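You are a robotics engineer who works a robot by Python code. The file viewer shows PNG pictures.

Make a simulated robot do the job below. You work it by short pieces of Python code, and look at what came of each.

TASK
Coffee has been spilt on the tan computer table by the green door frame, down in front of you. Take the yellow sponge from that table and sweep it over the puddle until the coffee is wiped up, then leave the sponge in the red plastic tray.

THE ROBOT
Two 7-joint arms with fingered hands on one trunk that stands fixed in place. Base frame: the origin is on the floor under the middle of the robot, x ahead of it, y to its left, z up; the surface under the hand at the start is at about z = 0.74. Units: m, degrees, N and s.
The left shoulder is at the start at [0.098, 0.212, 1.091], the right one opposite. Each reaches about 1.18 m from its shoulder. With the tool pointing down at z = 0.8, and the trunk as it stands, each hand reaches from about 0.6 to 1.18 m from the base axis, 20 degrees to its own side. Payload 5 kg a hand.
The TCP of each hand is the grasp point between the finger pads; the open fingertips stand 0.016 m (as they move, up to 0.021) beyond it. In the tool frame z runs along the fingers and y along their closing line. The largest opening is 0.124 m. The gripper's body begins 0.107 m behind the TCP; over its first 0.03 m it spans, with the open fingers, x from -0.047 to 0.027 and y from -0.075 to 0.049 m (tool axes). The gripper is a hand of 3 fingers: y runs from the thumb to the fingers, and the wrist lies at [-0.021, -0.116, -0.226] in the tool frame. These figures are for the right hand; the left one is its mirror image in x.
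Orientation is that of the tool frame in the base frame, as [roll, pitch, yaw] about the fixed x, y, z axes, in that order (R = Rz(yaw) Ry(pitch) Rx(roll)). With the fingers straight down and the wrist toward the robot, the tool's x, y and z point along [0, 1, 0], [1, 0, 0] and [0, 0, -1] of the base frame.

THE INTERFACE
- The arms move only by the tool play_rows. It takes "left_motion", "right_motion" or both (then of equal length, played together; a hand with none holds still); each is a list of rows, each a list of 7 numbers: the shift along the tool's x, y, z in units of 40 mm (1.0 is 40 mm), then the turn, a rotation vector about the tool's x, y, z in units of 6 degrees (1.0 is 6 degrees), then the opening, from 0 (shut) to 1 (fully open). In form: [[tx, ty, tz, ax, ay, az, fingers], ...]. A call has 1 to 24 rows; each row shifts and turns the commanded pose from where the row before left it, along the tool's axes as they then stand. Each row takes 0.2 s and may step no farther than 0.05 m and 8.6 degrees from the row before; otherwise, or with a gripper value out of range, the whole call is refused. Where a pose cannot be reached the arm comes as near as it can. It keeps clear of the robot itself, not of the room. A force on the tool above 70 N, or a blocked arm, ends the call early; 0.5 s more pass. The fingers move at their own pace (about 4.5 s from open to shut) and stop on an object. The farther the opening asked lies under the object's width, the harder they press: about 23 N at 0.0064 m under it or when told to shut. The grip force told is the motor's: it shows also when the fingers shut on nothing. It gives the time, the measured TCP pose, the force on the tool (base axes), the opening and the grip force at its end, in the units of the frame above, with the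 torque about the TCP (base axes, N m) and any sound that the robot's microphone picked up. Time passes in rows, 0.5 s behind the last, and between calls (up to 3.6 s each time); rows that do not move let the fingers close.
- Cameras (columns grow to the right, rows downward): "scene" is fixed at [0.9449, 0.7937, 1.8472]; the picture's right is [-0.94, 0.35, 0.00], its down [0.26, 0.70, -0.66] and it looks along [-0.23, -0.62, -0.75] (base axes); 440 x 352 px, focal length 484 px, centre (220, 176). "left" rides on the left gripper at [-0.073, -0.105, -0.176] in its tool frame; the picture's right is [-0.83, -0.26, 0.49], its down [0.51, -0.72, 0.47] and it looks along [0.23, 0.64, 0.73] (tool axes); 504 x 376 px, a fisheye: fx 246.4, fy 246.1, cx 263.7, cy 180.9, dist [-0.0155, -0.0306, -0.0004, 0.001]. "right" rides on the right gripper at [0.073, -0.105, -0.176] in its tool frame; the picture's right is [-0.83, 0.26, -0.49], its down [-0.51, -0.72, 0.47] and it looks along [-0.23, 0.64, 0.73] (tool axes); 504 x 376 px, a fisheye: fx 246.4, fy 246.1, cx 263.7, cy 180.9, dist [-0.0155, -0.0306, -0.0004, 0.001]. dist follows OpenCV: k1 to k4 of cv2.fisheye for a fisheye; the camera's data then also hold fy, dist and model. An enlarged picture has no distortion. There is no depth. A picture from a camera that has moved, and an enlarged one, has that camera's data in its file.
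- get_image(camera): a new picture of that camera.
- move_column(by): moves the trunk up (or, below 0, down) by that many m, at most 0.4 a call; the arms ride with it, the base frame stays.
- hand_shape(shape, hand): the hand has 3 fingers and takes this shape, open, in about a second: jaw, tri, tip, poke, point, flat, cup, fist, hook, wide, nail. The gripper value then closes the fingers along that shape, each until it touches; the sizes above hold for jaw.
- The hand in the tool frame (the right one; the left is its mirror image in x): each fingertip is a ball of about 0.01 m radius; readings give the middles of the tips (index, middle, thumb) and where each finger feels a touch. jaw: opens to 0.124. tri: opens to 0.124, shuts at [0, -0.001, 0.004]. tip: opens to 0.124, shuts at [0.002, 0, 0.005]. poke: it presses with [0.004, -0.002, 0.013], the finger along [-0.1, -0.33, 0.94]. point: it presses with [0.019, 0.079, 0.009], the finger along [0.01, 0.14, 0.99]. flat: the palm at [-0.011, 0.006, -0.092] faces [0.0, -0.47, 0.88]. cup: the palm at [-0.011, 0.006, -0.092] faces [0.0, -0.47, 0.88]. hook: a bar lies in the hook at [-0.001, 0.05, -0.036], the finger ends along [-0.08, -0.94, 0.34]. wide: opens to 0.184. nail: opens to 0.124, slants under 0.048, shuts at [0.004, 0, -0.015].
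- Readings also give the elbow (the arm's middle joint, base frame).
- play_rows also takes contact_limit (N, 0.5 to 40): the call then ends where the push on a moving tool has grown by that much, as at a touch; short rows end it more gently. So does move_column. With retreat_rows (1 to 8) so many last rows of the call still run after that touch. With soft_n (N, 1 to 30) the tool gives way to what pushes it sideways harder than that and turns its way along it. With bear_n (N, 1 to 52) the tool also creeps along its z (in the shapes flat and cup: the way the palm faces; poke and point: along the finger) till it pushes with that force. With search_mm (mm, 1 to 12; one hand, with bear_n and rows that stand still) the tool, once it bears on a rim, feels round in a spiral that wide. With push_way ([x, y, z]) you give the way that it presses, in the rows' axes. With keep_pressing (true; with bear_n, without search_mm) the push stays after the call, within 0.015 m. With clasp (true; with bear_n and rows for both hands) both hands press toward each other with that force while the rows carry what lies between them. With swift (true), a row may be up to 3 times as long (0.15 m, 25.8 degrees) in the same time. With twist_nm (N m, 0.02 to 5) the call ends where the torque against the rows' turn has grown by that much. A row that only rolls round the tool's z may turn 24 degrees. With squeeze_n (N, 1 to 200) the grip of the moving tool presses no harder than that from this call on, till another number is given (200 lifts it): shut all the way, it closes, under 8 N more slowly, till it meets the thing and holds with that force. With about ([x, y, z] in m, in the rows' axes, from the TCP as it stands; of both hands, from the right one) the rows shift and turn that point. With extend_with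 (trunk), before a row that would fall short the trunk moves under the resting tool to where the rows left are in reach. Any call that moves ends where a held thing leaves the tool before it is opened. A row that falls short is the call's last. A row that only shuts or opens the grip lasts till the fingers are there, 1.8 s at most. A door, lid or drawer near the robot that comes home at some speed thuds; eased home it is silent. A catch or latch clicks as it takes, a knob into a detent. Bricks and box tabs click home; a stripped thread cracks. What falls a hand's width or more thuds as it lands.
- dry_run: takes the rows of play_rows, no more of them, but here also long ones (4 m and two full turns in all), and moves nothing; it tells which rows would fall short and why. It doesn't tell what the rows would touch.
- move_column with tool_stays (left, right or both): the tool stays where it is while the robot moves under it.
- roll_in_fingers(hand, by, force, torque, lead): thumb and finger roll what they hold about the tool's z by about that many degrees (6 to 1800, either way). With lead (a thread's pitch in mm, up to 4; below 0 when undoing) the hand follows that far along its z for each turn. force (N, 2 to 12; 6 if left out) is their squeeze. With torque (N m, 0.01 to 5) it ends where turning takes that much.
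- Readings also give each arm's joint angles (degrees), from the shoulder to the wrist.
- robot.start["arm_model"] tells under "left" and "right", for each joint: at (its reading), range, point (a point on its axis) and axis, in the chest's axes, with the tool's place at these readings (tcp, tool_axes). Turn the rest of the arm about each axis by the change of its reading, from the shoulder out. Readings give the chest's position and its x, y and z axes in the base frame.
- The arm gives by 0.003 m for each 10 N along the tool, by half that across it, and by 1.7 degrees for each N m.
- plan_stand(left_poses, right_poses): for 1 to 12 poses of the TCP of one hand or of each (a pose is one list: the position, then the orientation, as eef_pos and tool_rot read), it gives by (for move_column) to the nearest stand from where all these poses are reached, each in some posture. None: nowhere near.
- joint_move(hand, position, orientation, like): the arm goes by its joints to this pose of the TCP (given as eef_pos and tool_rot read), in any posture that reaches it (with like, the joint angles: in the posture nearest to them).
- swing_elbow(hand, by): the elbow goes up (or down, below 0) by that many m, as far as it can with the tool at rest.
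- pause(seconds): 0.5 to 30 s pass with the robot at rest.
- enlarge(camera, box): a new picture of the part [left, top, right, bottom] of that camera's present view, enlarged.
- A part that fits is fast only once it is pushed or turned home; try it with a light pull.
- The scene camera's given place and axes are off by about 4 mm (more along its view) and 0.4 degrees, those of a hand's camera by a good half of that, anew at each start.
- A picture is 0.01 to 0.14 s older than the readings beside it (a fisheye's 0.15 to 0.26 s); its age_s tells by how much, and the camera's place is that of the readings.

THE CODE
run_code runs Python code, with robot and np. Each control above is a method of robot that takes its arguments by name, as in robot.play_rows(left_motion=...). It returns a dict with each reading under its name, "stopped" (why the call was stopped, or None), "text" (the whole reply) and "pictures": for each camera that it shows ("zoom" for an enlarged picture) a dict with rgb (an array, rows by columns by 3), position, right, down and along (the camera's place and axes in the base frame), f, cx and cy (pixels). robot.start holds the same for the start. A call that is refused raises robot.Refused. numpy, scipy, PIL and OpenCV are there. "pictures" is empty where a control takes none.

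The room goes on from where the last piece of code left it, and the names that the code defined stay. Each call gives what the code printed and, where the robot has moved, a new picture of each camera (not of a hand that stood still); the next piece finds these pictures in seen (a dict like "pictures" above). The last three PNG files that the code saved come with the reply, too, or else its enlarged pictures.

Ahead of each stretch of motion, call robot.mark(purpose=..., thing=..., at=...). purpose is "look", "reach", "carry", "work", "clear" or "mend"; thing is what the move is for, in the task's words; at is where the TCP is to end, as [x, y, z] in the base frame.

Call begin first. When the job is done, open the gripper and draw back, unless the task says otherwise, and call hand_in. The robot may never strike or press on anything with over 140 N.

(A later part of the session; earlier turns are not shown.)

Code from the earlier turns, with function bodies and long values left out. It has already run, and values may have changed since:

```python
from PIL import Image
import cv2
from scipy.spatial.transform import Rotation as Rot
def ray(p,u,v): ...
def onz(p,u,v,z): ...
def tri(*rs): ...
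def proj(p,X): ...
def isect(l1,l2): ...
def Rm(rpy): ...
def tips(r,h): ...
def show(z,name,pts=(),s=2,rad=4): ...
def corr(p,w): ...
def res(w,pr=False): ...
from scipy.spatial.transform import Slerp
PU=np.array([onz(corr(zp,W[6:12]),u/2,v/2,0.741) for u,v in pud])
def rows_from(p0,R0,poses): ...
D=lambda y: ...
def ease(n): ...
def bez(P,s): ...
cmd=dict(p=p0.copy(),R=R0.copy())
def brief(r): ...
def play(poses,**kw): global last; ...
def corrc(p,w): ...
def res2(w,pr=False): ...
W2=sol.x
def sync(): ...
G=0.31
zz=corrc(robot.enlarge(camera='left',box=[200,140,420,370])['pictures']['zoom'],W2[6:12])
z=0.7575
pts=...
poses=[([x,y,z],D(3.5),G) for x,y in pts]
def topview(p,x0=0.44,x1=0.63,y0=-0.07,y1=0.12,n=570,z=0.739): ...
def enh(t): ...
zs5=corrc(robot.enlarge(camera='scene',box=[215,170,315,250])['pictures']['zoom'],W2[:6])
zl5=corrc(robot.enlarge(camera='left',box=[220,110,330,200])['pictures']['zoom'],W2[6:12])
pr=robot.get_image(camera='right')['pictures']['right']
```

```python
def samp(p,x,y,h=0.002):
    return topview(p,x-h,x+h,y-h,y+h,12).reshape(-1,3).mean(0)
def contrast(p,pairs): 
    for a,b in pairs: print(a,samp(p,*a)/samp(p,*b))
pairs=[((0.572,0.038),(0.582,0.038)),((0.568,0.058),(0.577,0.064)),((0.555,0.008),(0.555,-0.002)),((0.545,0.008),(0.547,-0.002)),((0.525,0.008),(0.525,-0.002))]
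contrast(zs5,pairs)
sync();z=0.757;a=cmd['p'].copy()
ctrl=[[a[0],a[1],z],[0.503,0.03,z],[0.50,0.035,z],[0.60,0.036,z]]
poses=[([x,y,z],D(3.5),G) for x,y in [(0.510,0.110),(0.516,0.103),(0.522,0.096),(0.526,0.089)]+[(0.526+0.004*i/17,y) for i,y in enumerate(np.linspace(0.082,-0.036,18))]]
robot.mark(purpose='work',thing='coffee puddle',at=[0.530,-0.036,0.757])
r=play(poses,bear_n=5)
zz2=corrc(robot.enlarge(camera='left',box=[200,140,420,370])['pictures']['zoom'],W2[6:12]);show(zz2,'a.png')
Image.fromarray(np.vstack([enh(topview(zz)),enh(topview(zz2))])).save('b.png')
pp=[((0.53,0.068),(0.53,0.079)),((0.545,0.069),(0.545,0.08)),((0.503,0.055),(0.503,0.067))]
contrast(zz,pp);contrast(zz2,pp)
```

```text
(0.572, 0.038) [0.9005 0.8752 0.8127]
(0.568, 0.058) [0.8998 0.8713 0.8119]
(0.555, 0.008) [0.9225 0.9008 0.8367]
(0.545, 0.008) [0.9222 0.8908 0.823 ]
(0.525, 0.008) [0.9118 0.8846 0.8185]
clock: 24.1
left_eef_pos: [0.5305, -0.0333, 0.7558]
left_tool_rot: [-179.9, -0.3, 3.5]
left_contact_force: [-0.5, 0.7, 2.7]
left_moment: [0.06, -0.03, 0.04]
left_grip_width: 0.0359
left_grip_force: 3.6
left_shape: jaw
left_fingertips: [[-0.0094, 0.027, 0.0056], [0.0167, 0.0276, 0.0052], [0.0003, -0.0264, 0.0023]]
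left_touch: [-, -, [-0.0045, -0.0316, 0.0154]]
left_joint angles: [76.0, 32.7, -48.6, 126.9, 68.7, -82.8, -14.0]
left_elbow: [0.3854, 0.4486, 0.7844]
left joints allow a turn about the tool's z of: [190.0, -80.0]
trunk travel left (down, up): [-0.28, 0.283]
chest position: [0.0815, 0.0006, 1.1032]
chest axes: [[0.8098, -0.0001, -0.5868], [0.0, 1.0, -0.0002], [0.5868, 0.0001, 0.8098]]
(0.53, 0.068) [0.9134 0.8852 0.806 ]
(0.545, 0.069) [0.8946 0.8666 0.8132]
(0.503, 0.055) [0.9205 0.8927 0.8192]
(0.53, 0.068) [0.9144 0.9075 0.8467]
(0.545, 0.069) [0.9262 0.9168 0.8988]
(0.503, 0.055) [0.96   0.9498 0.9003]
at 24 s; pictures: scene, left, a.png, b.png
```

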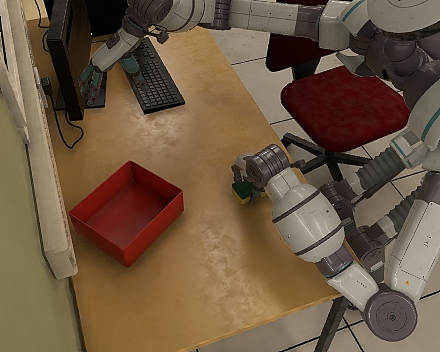

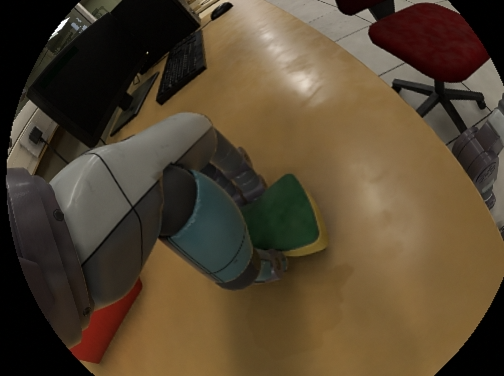

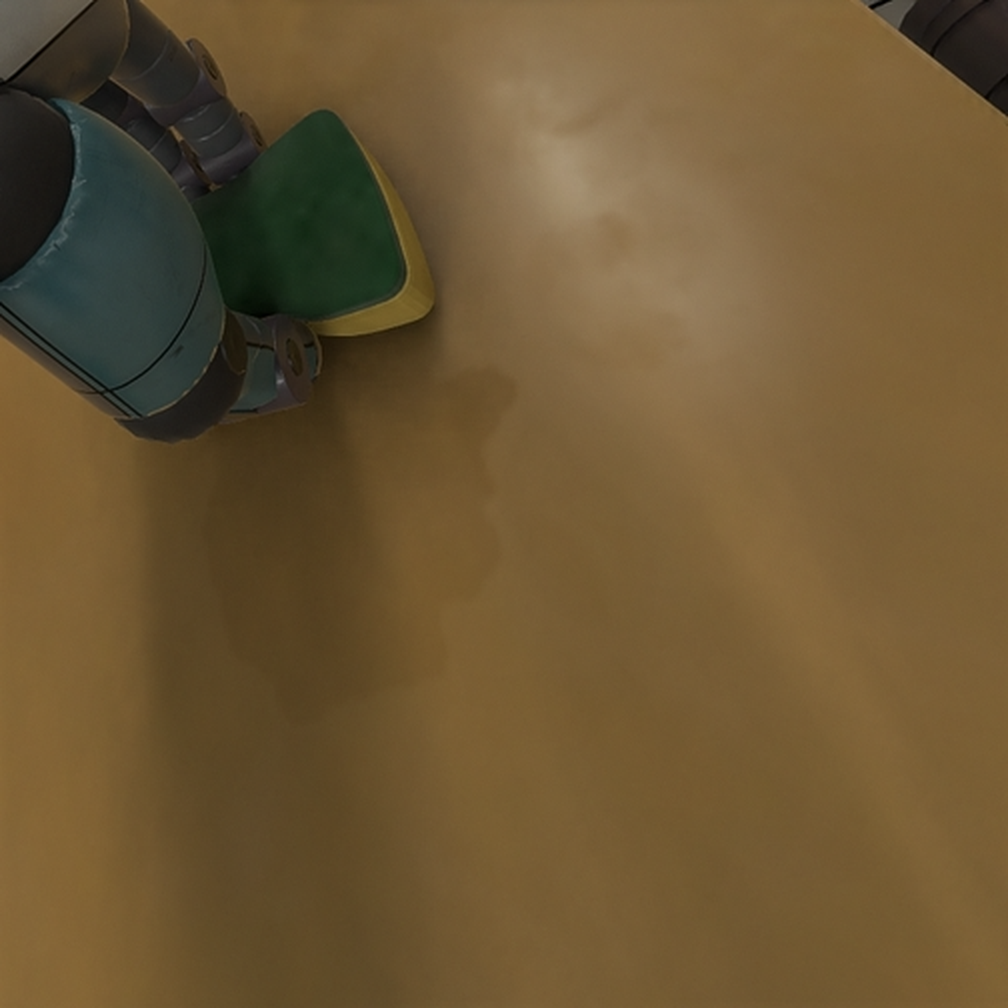

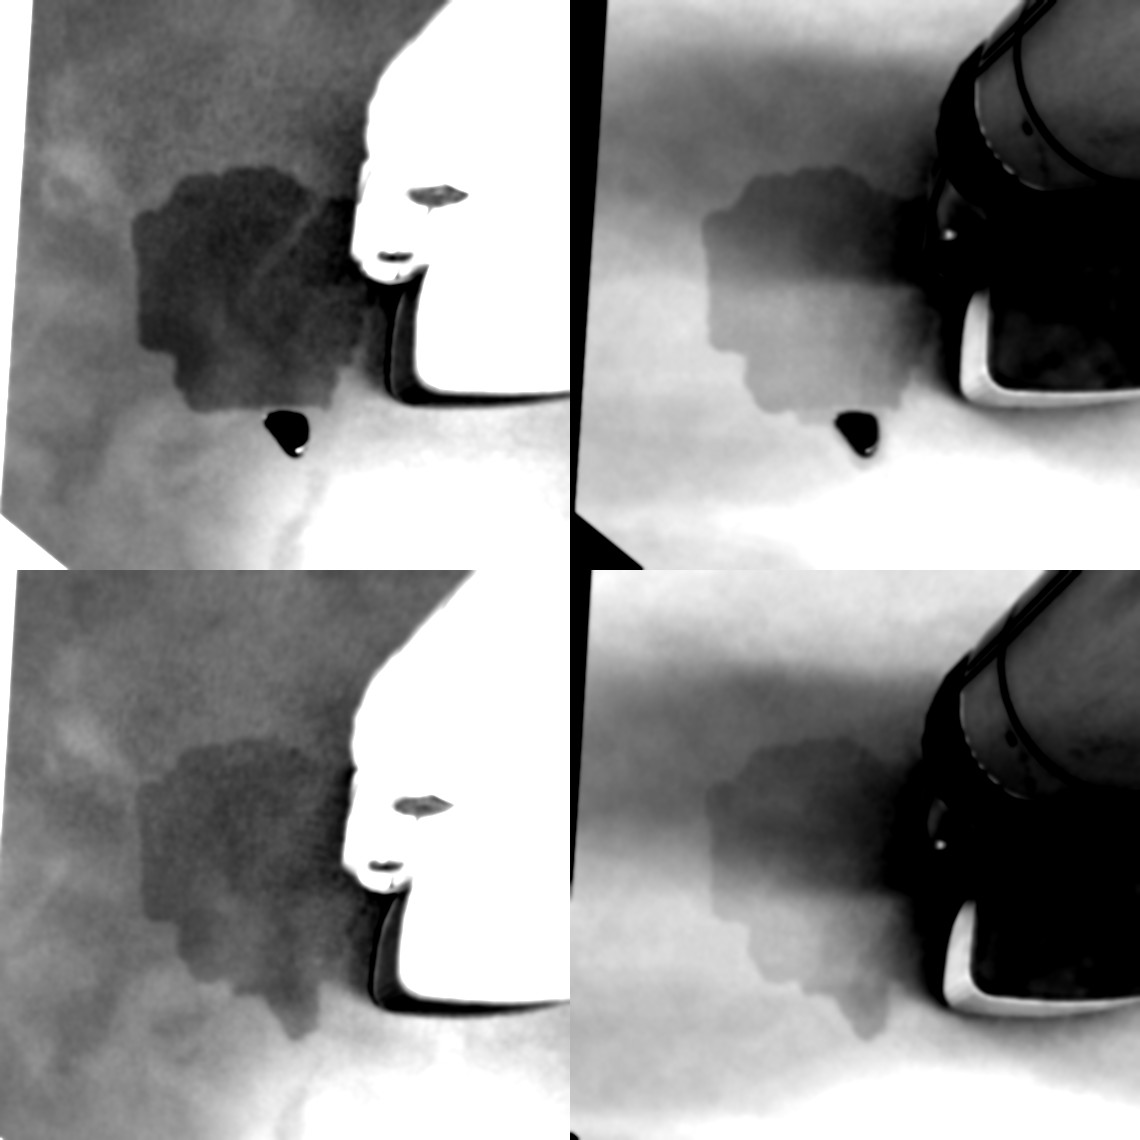

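```python
sync();a=cmd['p'].copy();tgt=np.array([0.883,-0.052,0.865])
sl=Slerp([0,1],Rot.from_matrix([cmd['R'],D(33.7)]))
ctrl=[a,a+[0.0,0,0.13],[0.66,-0.04,0.94],[0.883,-0.052,0.94],tgt]
ss=np.linspace(0,1,400);pp_=np.array([bez(ctrl,s) for s in ss]);cl=np.r_[0,np.cumsum(np.linalg.norm(np.diff(pp_,axis=0),axis=1))];cl/=cl[-1]
poses=[(bez(ctrl,np.interp(s,cl,ss)),sl(s).as_matrix(),G) for s in ease(17)]
print(np.array([p[0] for p in poses]))
d=robot.dry_run(left_motion=rows_from(cmd['p'],cmd['R'],poses+[([0.883,-0.052,0.76],D(33.7),G)]))['text'];print(d)
if d.startswith('every'):
    robot.mark(purpose='carry',thing='yellow sponge',at=[0.883,-0.052,0.765])
    r=play(poses)
    zs6=corrc(robot.enlarge(camera='scene',box=[215,170,315,250])['pictures']['zoom'],W2[:6]);show(zs6,'a.png')
    show(robot.enlarge(camera='scene',box=[55,110,235,280])['pictures']['zoom'],'b.png')
```

```text
[[ 0.5313 -0.0333  0.7716]
 [ 0.5346 -0.0335  0.7913]
 [ 0.5422 -0.0339  0.8136]
 [ 0.5557 -0.0346  0.8367]
 [ 0.5754 -0.0356  0.8582]
 [ 0.6004 -0.037   0.8768]
 [ 0.6293 -0.0385  0.8917]
 [ 0.6607 -0.0401  0.9031]
 [ 0.6935 -0.0419  0.9111]
 [ 0.7265 -0.0436  0.9159]
 [ 0.759  -0.0454  0.9178]
 [ 0.7902 -0.047   0.9168]
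 [ 0.8191 -0.0486  0.9128]
 [ 0.8448 -0.05    0.9056]
 [ 0.8657 -0.0511  0.8947]
 [ 0.8792 -0.0518  0.8802]
 [ 0.883  -0.052   0.865 ]]
every row is in reach
left fingertips at the last pose, as now bent (base frame): [[0.891, -0.079, 0.754], [0.912, -0.066, 0.754], [0.868, -0.029, 0.756]]
clock: 27.9
left_eef_pos: [0.8855, -0.0509, 0.864]
left_tool_rot: [179.9, 0.1, 33.9]
left_contact_force: [0.4, -0.2, -0.1]
left_moment: [0.02, -0.03, 0.01]
left_grip_width: 0.039
left_grip_force: 1.9
left_shape: jaw
left_fingertips: [[-0.0089, 0.031, 0.005], [0.0164, 0.03, 0.0063], [0.0001, -0.0337, 0.0041]]
left_joint angles: [99.7, 15.7, -45.2, 79.1, 61.4, -80.9, -10.8]
left_elbow: [0.531, 0.3175, 0.9086]
left joints allow a turn about the tool's z of: [90.0, -180.0]
trunk travel left (down, up): [-0.28, 0.284]
chest position: [0.082, 0.0005, 1.1032]
chest axes: [[0.8095, -0.0001, -0.5871], [0.0, 1.0, -0.0001], [0.5871, 0.0001, 0.8095]]
at 28 s; pictures: scene, left, a.png, b.png
```

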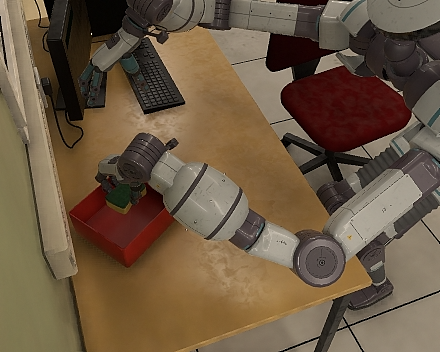

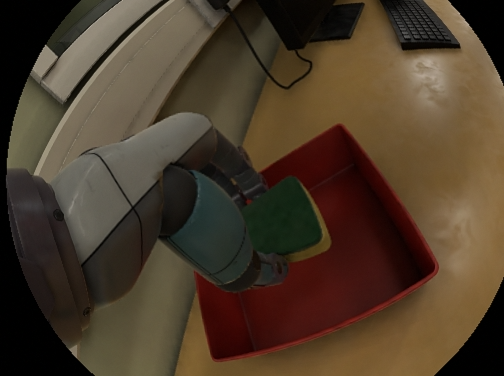

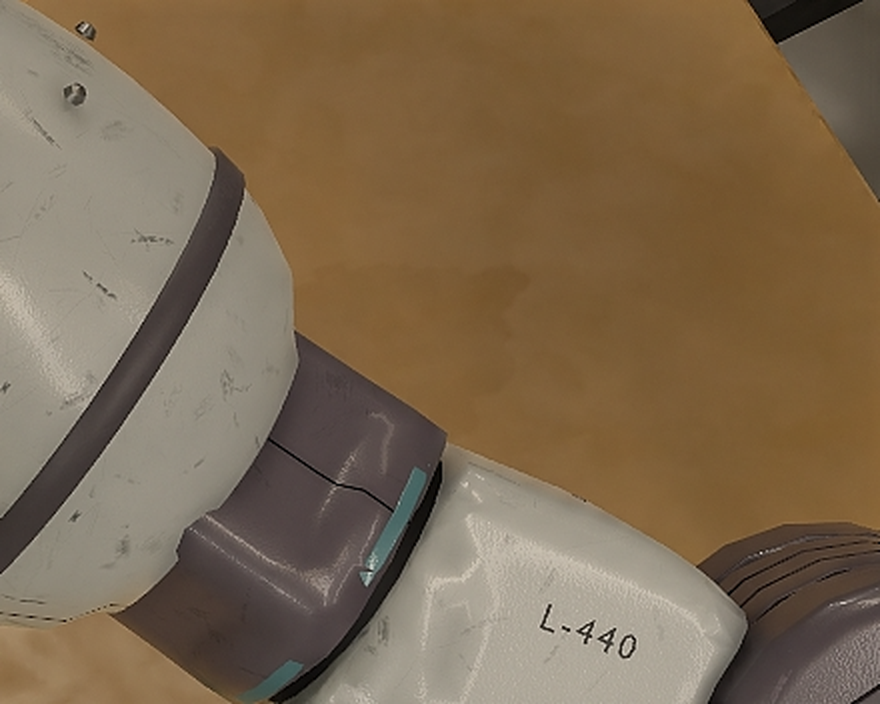

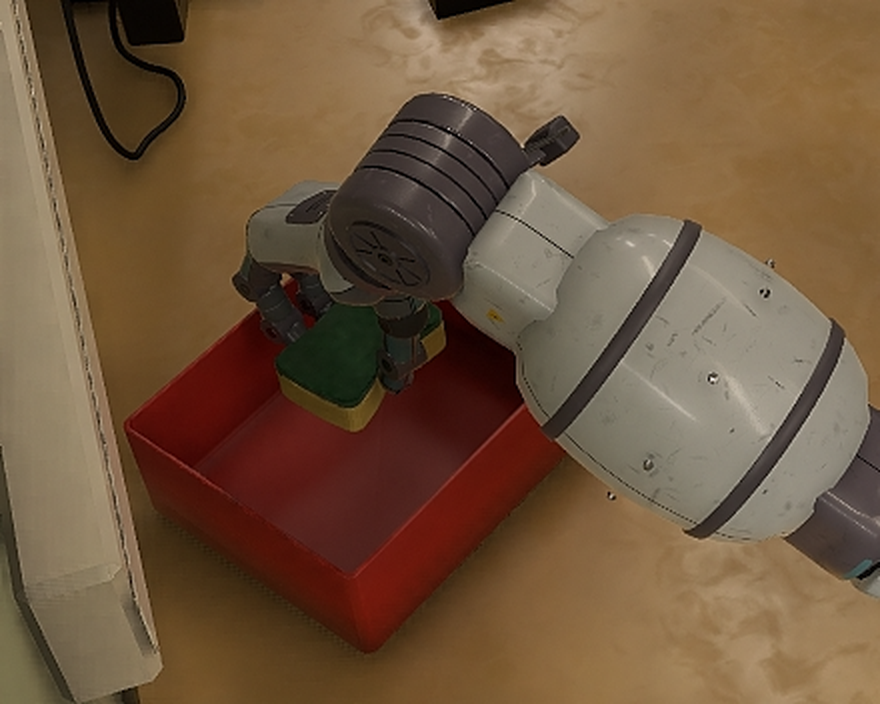

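```python
sync();a=cmd['p'].copy();tgt=np.array([0.884,-0.051,0.773])
robot.mark(purpose='carry',thing='yellow sponge',at=[0.884,-0.051,0.762])
r=play([(a+(tgt-a)*s,D(33.7),G) for s in ease(6)])
if r['stopped'] is None and np.linalg.norm(r['left_contact_force'])<2.5:
    last=r=robot.play_rows(left_motion=[[0,0,0.075,0,0,0,G]]*4,contact_limit=2.5);brief(r)
show(robot.enlarge(camera='left',box=[170,90,420,370])['pictures']['zoom'],'a.png')
show(robot.enlarge(camera='right',box=[40,110,200,290])['pictures']['zoom'],'b.png')
```

```text
clock: 29.5
left_eef_pos: [0.883, -0.0532, 0.7721]
left_tool_rot: [-180.0, 0.0, 33.8]
left_contact_force: [-0.3, -0.1, -0.6]
left_moment: [-0.01, 0.0, 0.02]
left_grip_width: 0.039
left_grip_force: 2.3
left_shape: jaw
left_fingertips: [[-0.0089, 0.031, 0.005], [0.0164, 0.03, 0.0063], [0.0001, -0.0337, 0.0041]]
left_joint angles: [93.8, 16.3, -47.4, 78.3, 59.1, -74.4, -13.2]
left_elbow: [0.5023, 0.3218, 0.8627]
left joints allow a turn about the tool's z of: [90.0, -180.0]
trunk travel left (down, up): [-0.28, 0.284]
chest position: [0.0818, 0.0004, 1.1036]
chest axes: [[0.8098, 0.0, -0.5867], [0.0, 1.0, 0.0], [0.5867, 0.0, 0.8098]]
clock: 30.8
left_eef_pos: [0.8819, -0.0521, 0.7612]
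left_tool_rot: [179.9, 0.0, 33.8]
left_contact_force: [-0.6, 0.1, 1.2]
left_moment: [0.0, 0.0, 0.02]
left_grip_width: 0.0392
left_grip_force: 2.6
left_shape: jaw
left_fingertips: [[-0.0089, 0.031, 0.005], [0.0164, 0.03, 0.0063], [0.0001, -0.0337, 0.0041]]
left_joint angles: [93.2, 16.3, -47.5, 78.1, 58.8, -73.8, -13.5]
left_elbow: [0.5013, 0.3183, 0.8603]
left joints allow a turn about the tool's z of: [90.0, -110.0]
trunk travel left (down, up): [-0.28, 0.284]
chest position: [0.0814, 0.0004, 1.1037]
chest axes: [[0.81, 0.0, -0.5864], [0.0, 1.0, 0.0], [0.5864, 0.0, 0.81]]
at 31 s; pictures: scene, left, a.png, b.png
```

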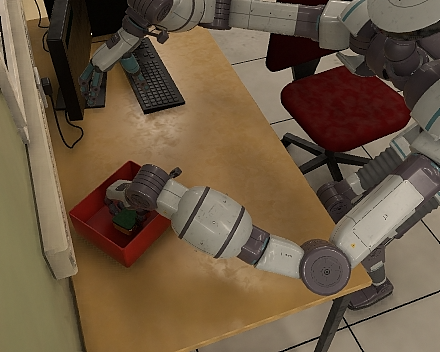

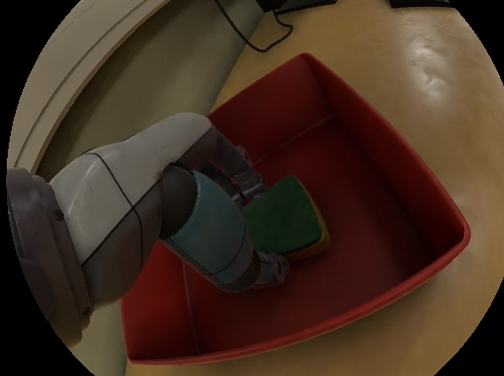

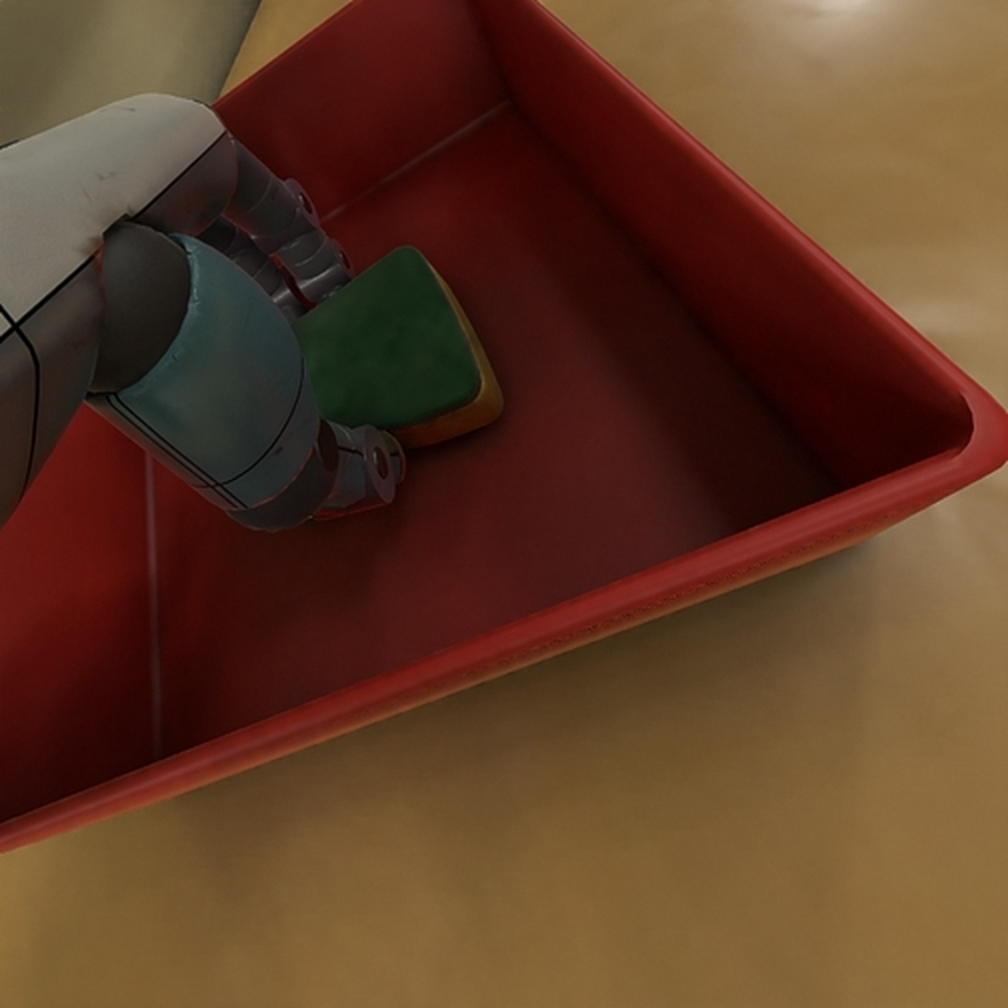

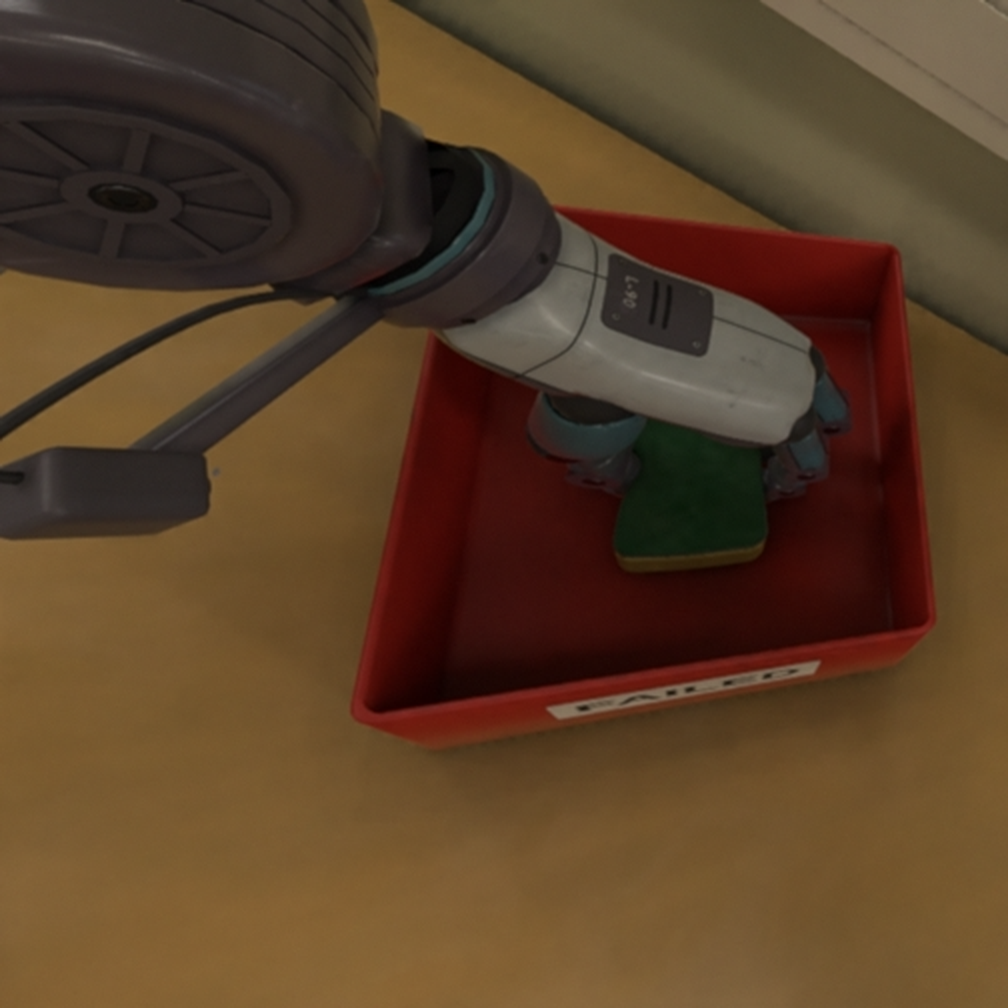

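```python
end=np.array([0.80,0.07,0.98])
robot.mark(purpose='clear',thing='yellow sponge',at=list(map(float,end)))
last=r=robot.play_rows(left_motion=[[0,0,0,0,0,0,0.68]]);print(r['left_grip_width'],r['left_contact_force'],r['stopped'])
if r['left_grip_width']>0.072:
    sync();a=cmd['p'].copy()
    ctrl=[a,a+[0,0,0.10],a+[0,0,0.16],a+[0,0,0.20],end]
    pp_=np.array([bez(ctrl,s) for s in ss]);cl=np.r_[0,np.cumsum(np.linalg.norm(np.diff(pp_,axis=0),axis=1))];cl/=cl[-1]
    poses=[(bez(ctrl,np.interp(s,cl,ss)),D(33.7),0.68) for s in ease(13)]
    r=play(poses)
    show(robot.enlarge(camera='scene',box=[190,150,330,270])['pictures']['zoom'],'a.png')
    show(robot.enlarge(camera='right',box=[55,125,190,275])['pictures']['zoom'],'b.png')
    u,v=proj(robot.get_image(camera='left')['pictures']['left'],[0.53,0.035,0.74]);print(u,v)
    show(robot.enlarge(camera='left',box=[int(min(u,460)-50),int(min(v,320)-50),int(min(u+44,504)),int(min(v+50,376))])['pictures']['zoom'],'c.png',PU)
```

```text
0.0844 [-0.1, 0.4, 0.5] None
clock: 34.9
left_eef_pos: [0.8019, 0.0689, 0.9816]
left_tool_rot: [179.9, -0.1, 33.4]
left_contact_force: [0.2, -0.1, -0.2]
left_moment: [-0.02, 0.0, 0.0]
left_grip_width: 0.0841
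left_grip_force: 0.1
left_shape: jaw
left_fingertips: [[-0.0087, 0.0516, 0.0047], [0.0154, 0.0519, 0.0048], [0.0001, -0.0533, 0.0031]]
left_joint angles: [101.2, 28.2, -37.2, 96.2, 71.4, -93.0, -5.9]
left_elbow: [0.502, 0.417, 0.9325]
left joints allow a turn about the tool's z of: [150.0, -190.0]
trunk travel left (down, up): [-0.28, 0.284]
chest position: [0.0821, 0.0009, 1.1015]
chest axes: [[0.8096, -0.0001, -0.587], [0.0, 1.0, -0.0002], [0.587, 0.0002, 0.8096]]
481.2477032172195 255.24464715728675
at 35 s; pictures: scene, left, a.png, b.png, c.png
```

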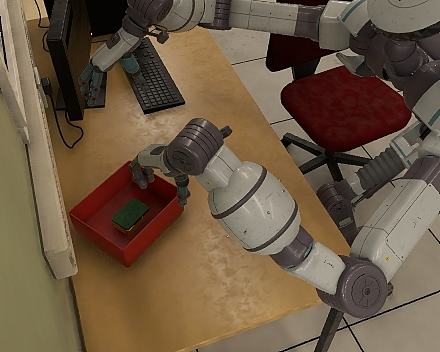

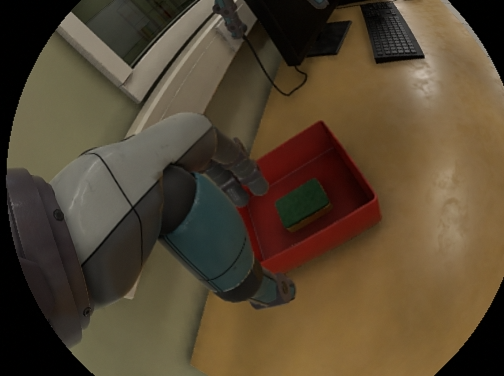

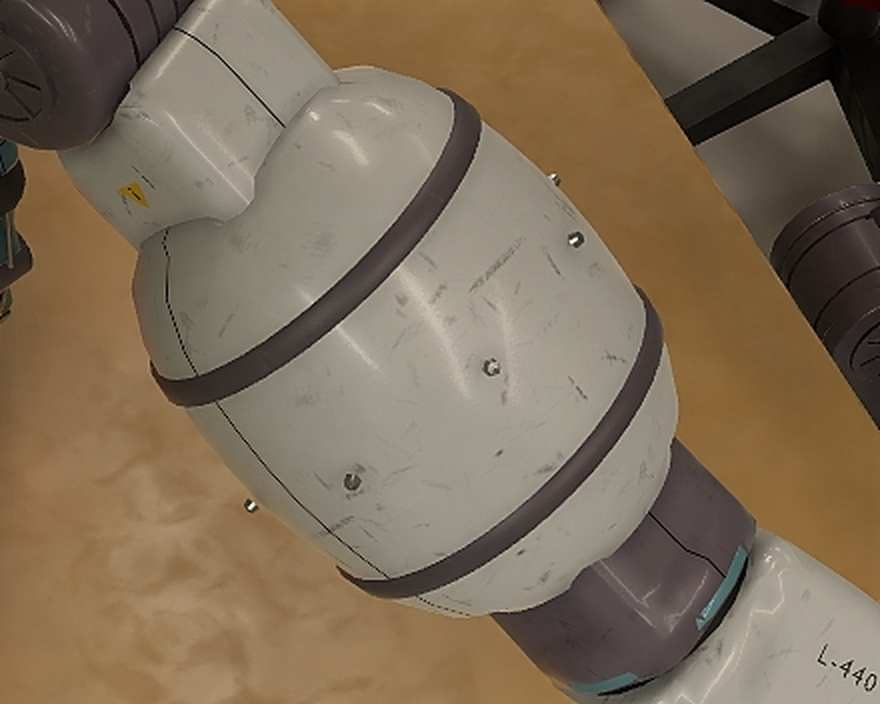

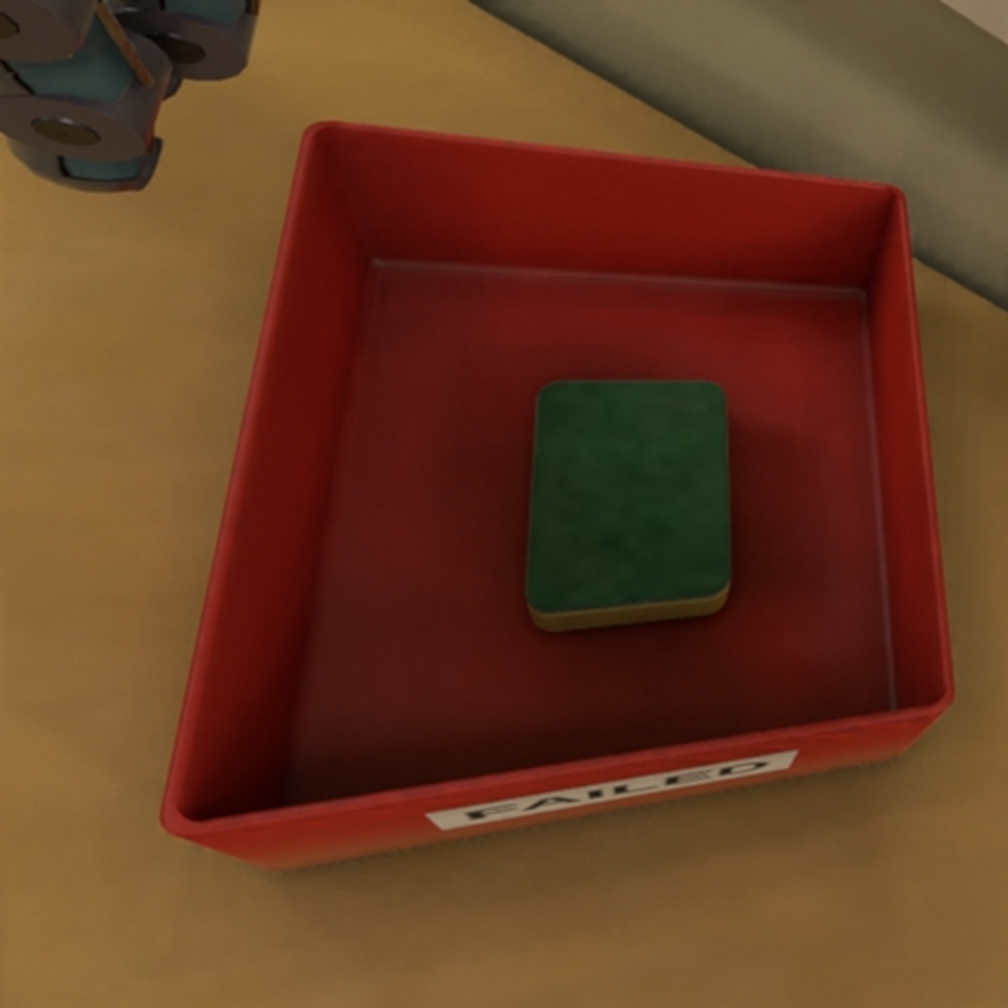

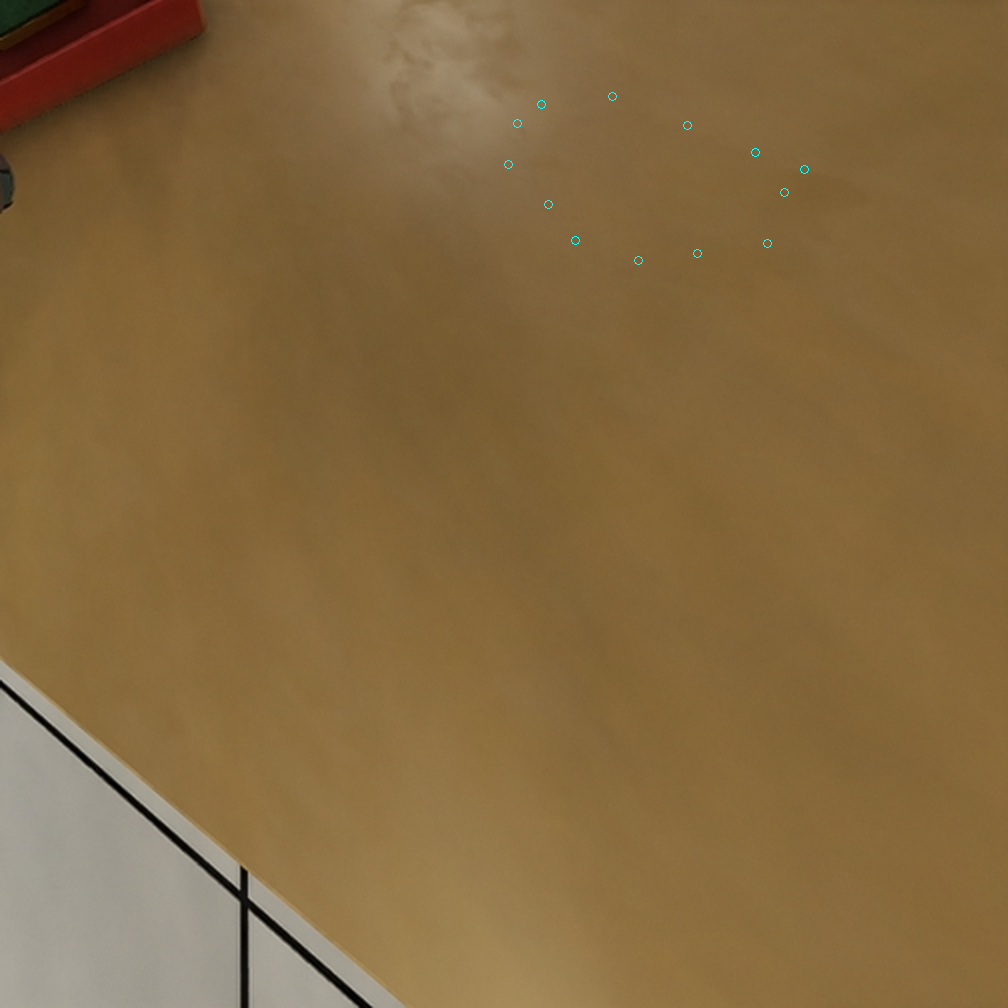

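Request:
hand_in()

```text
Handed in.
```

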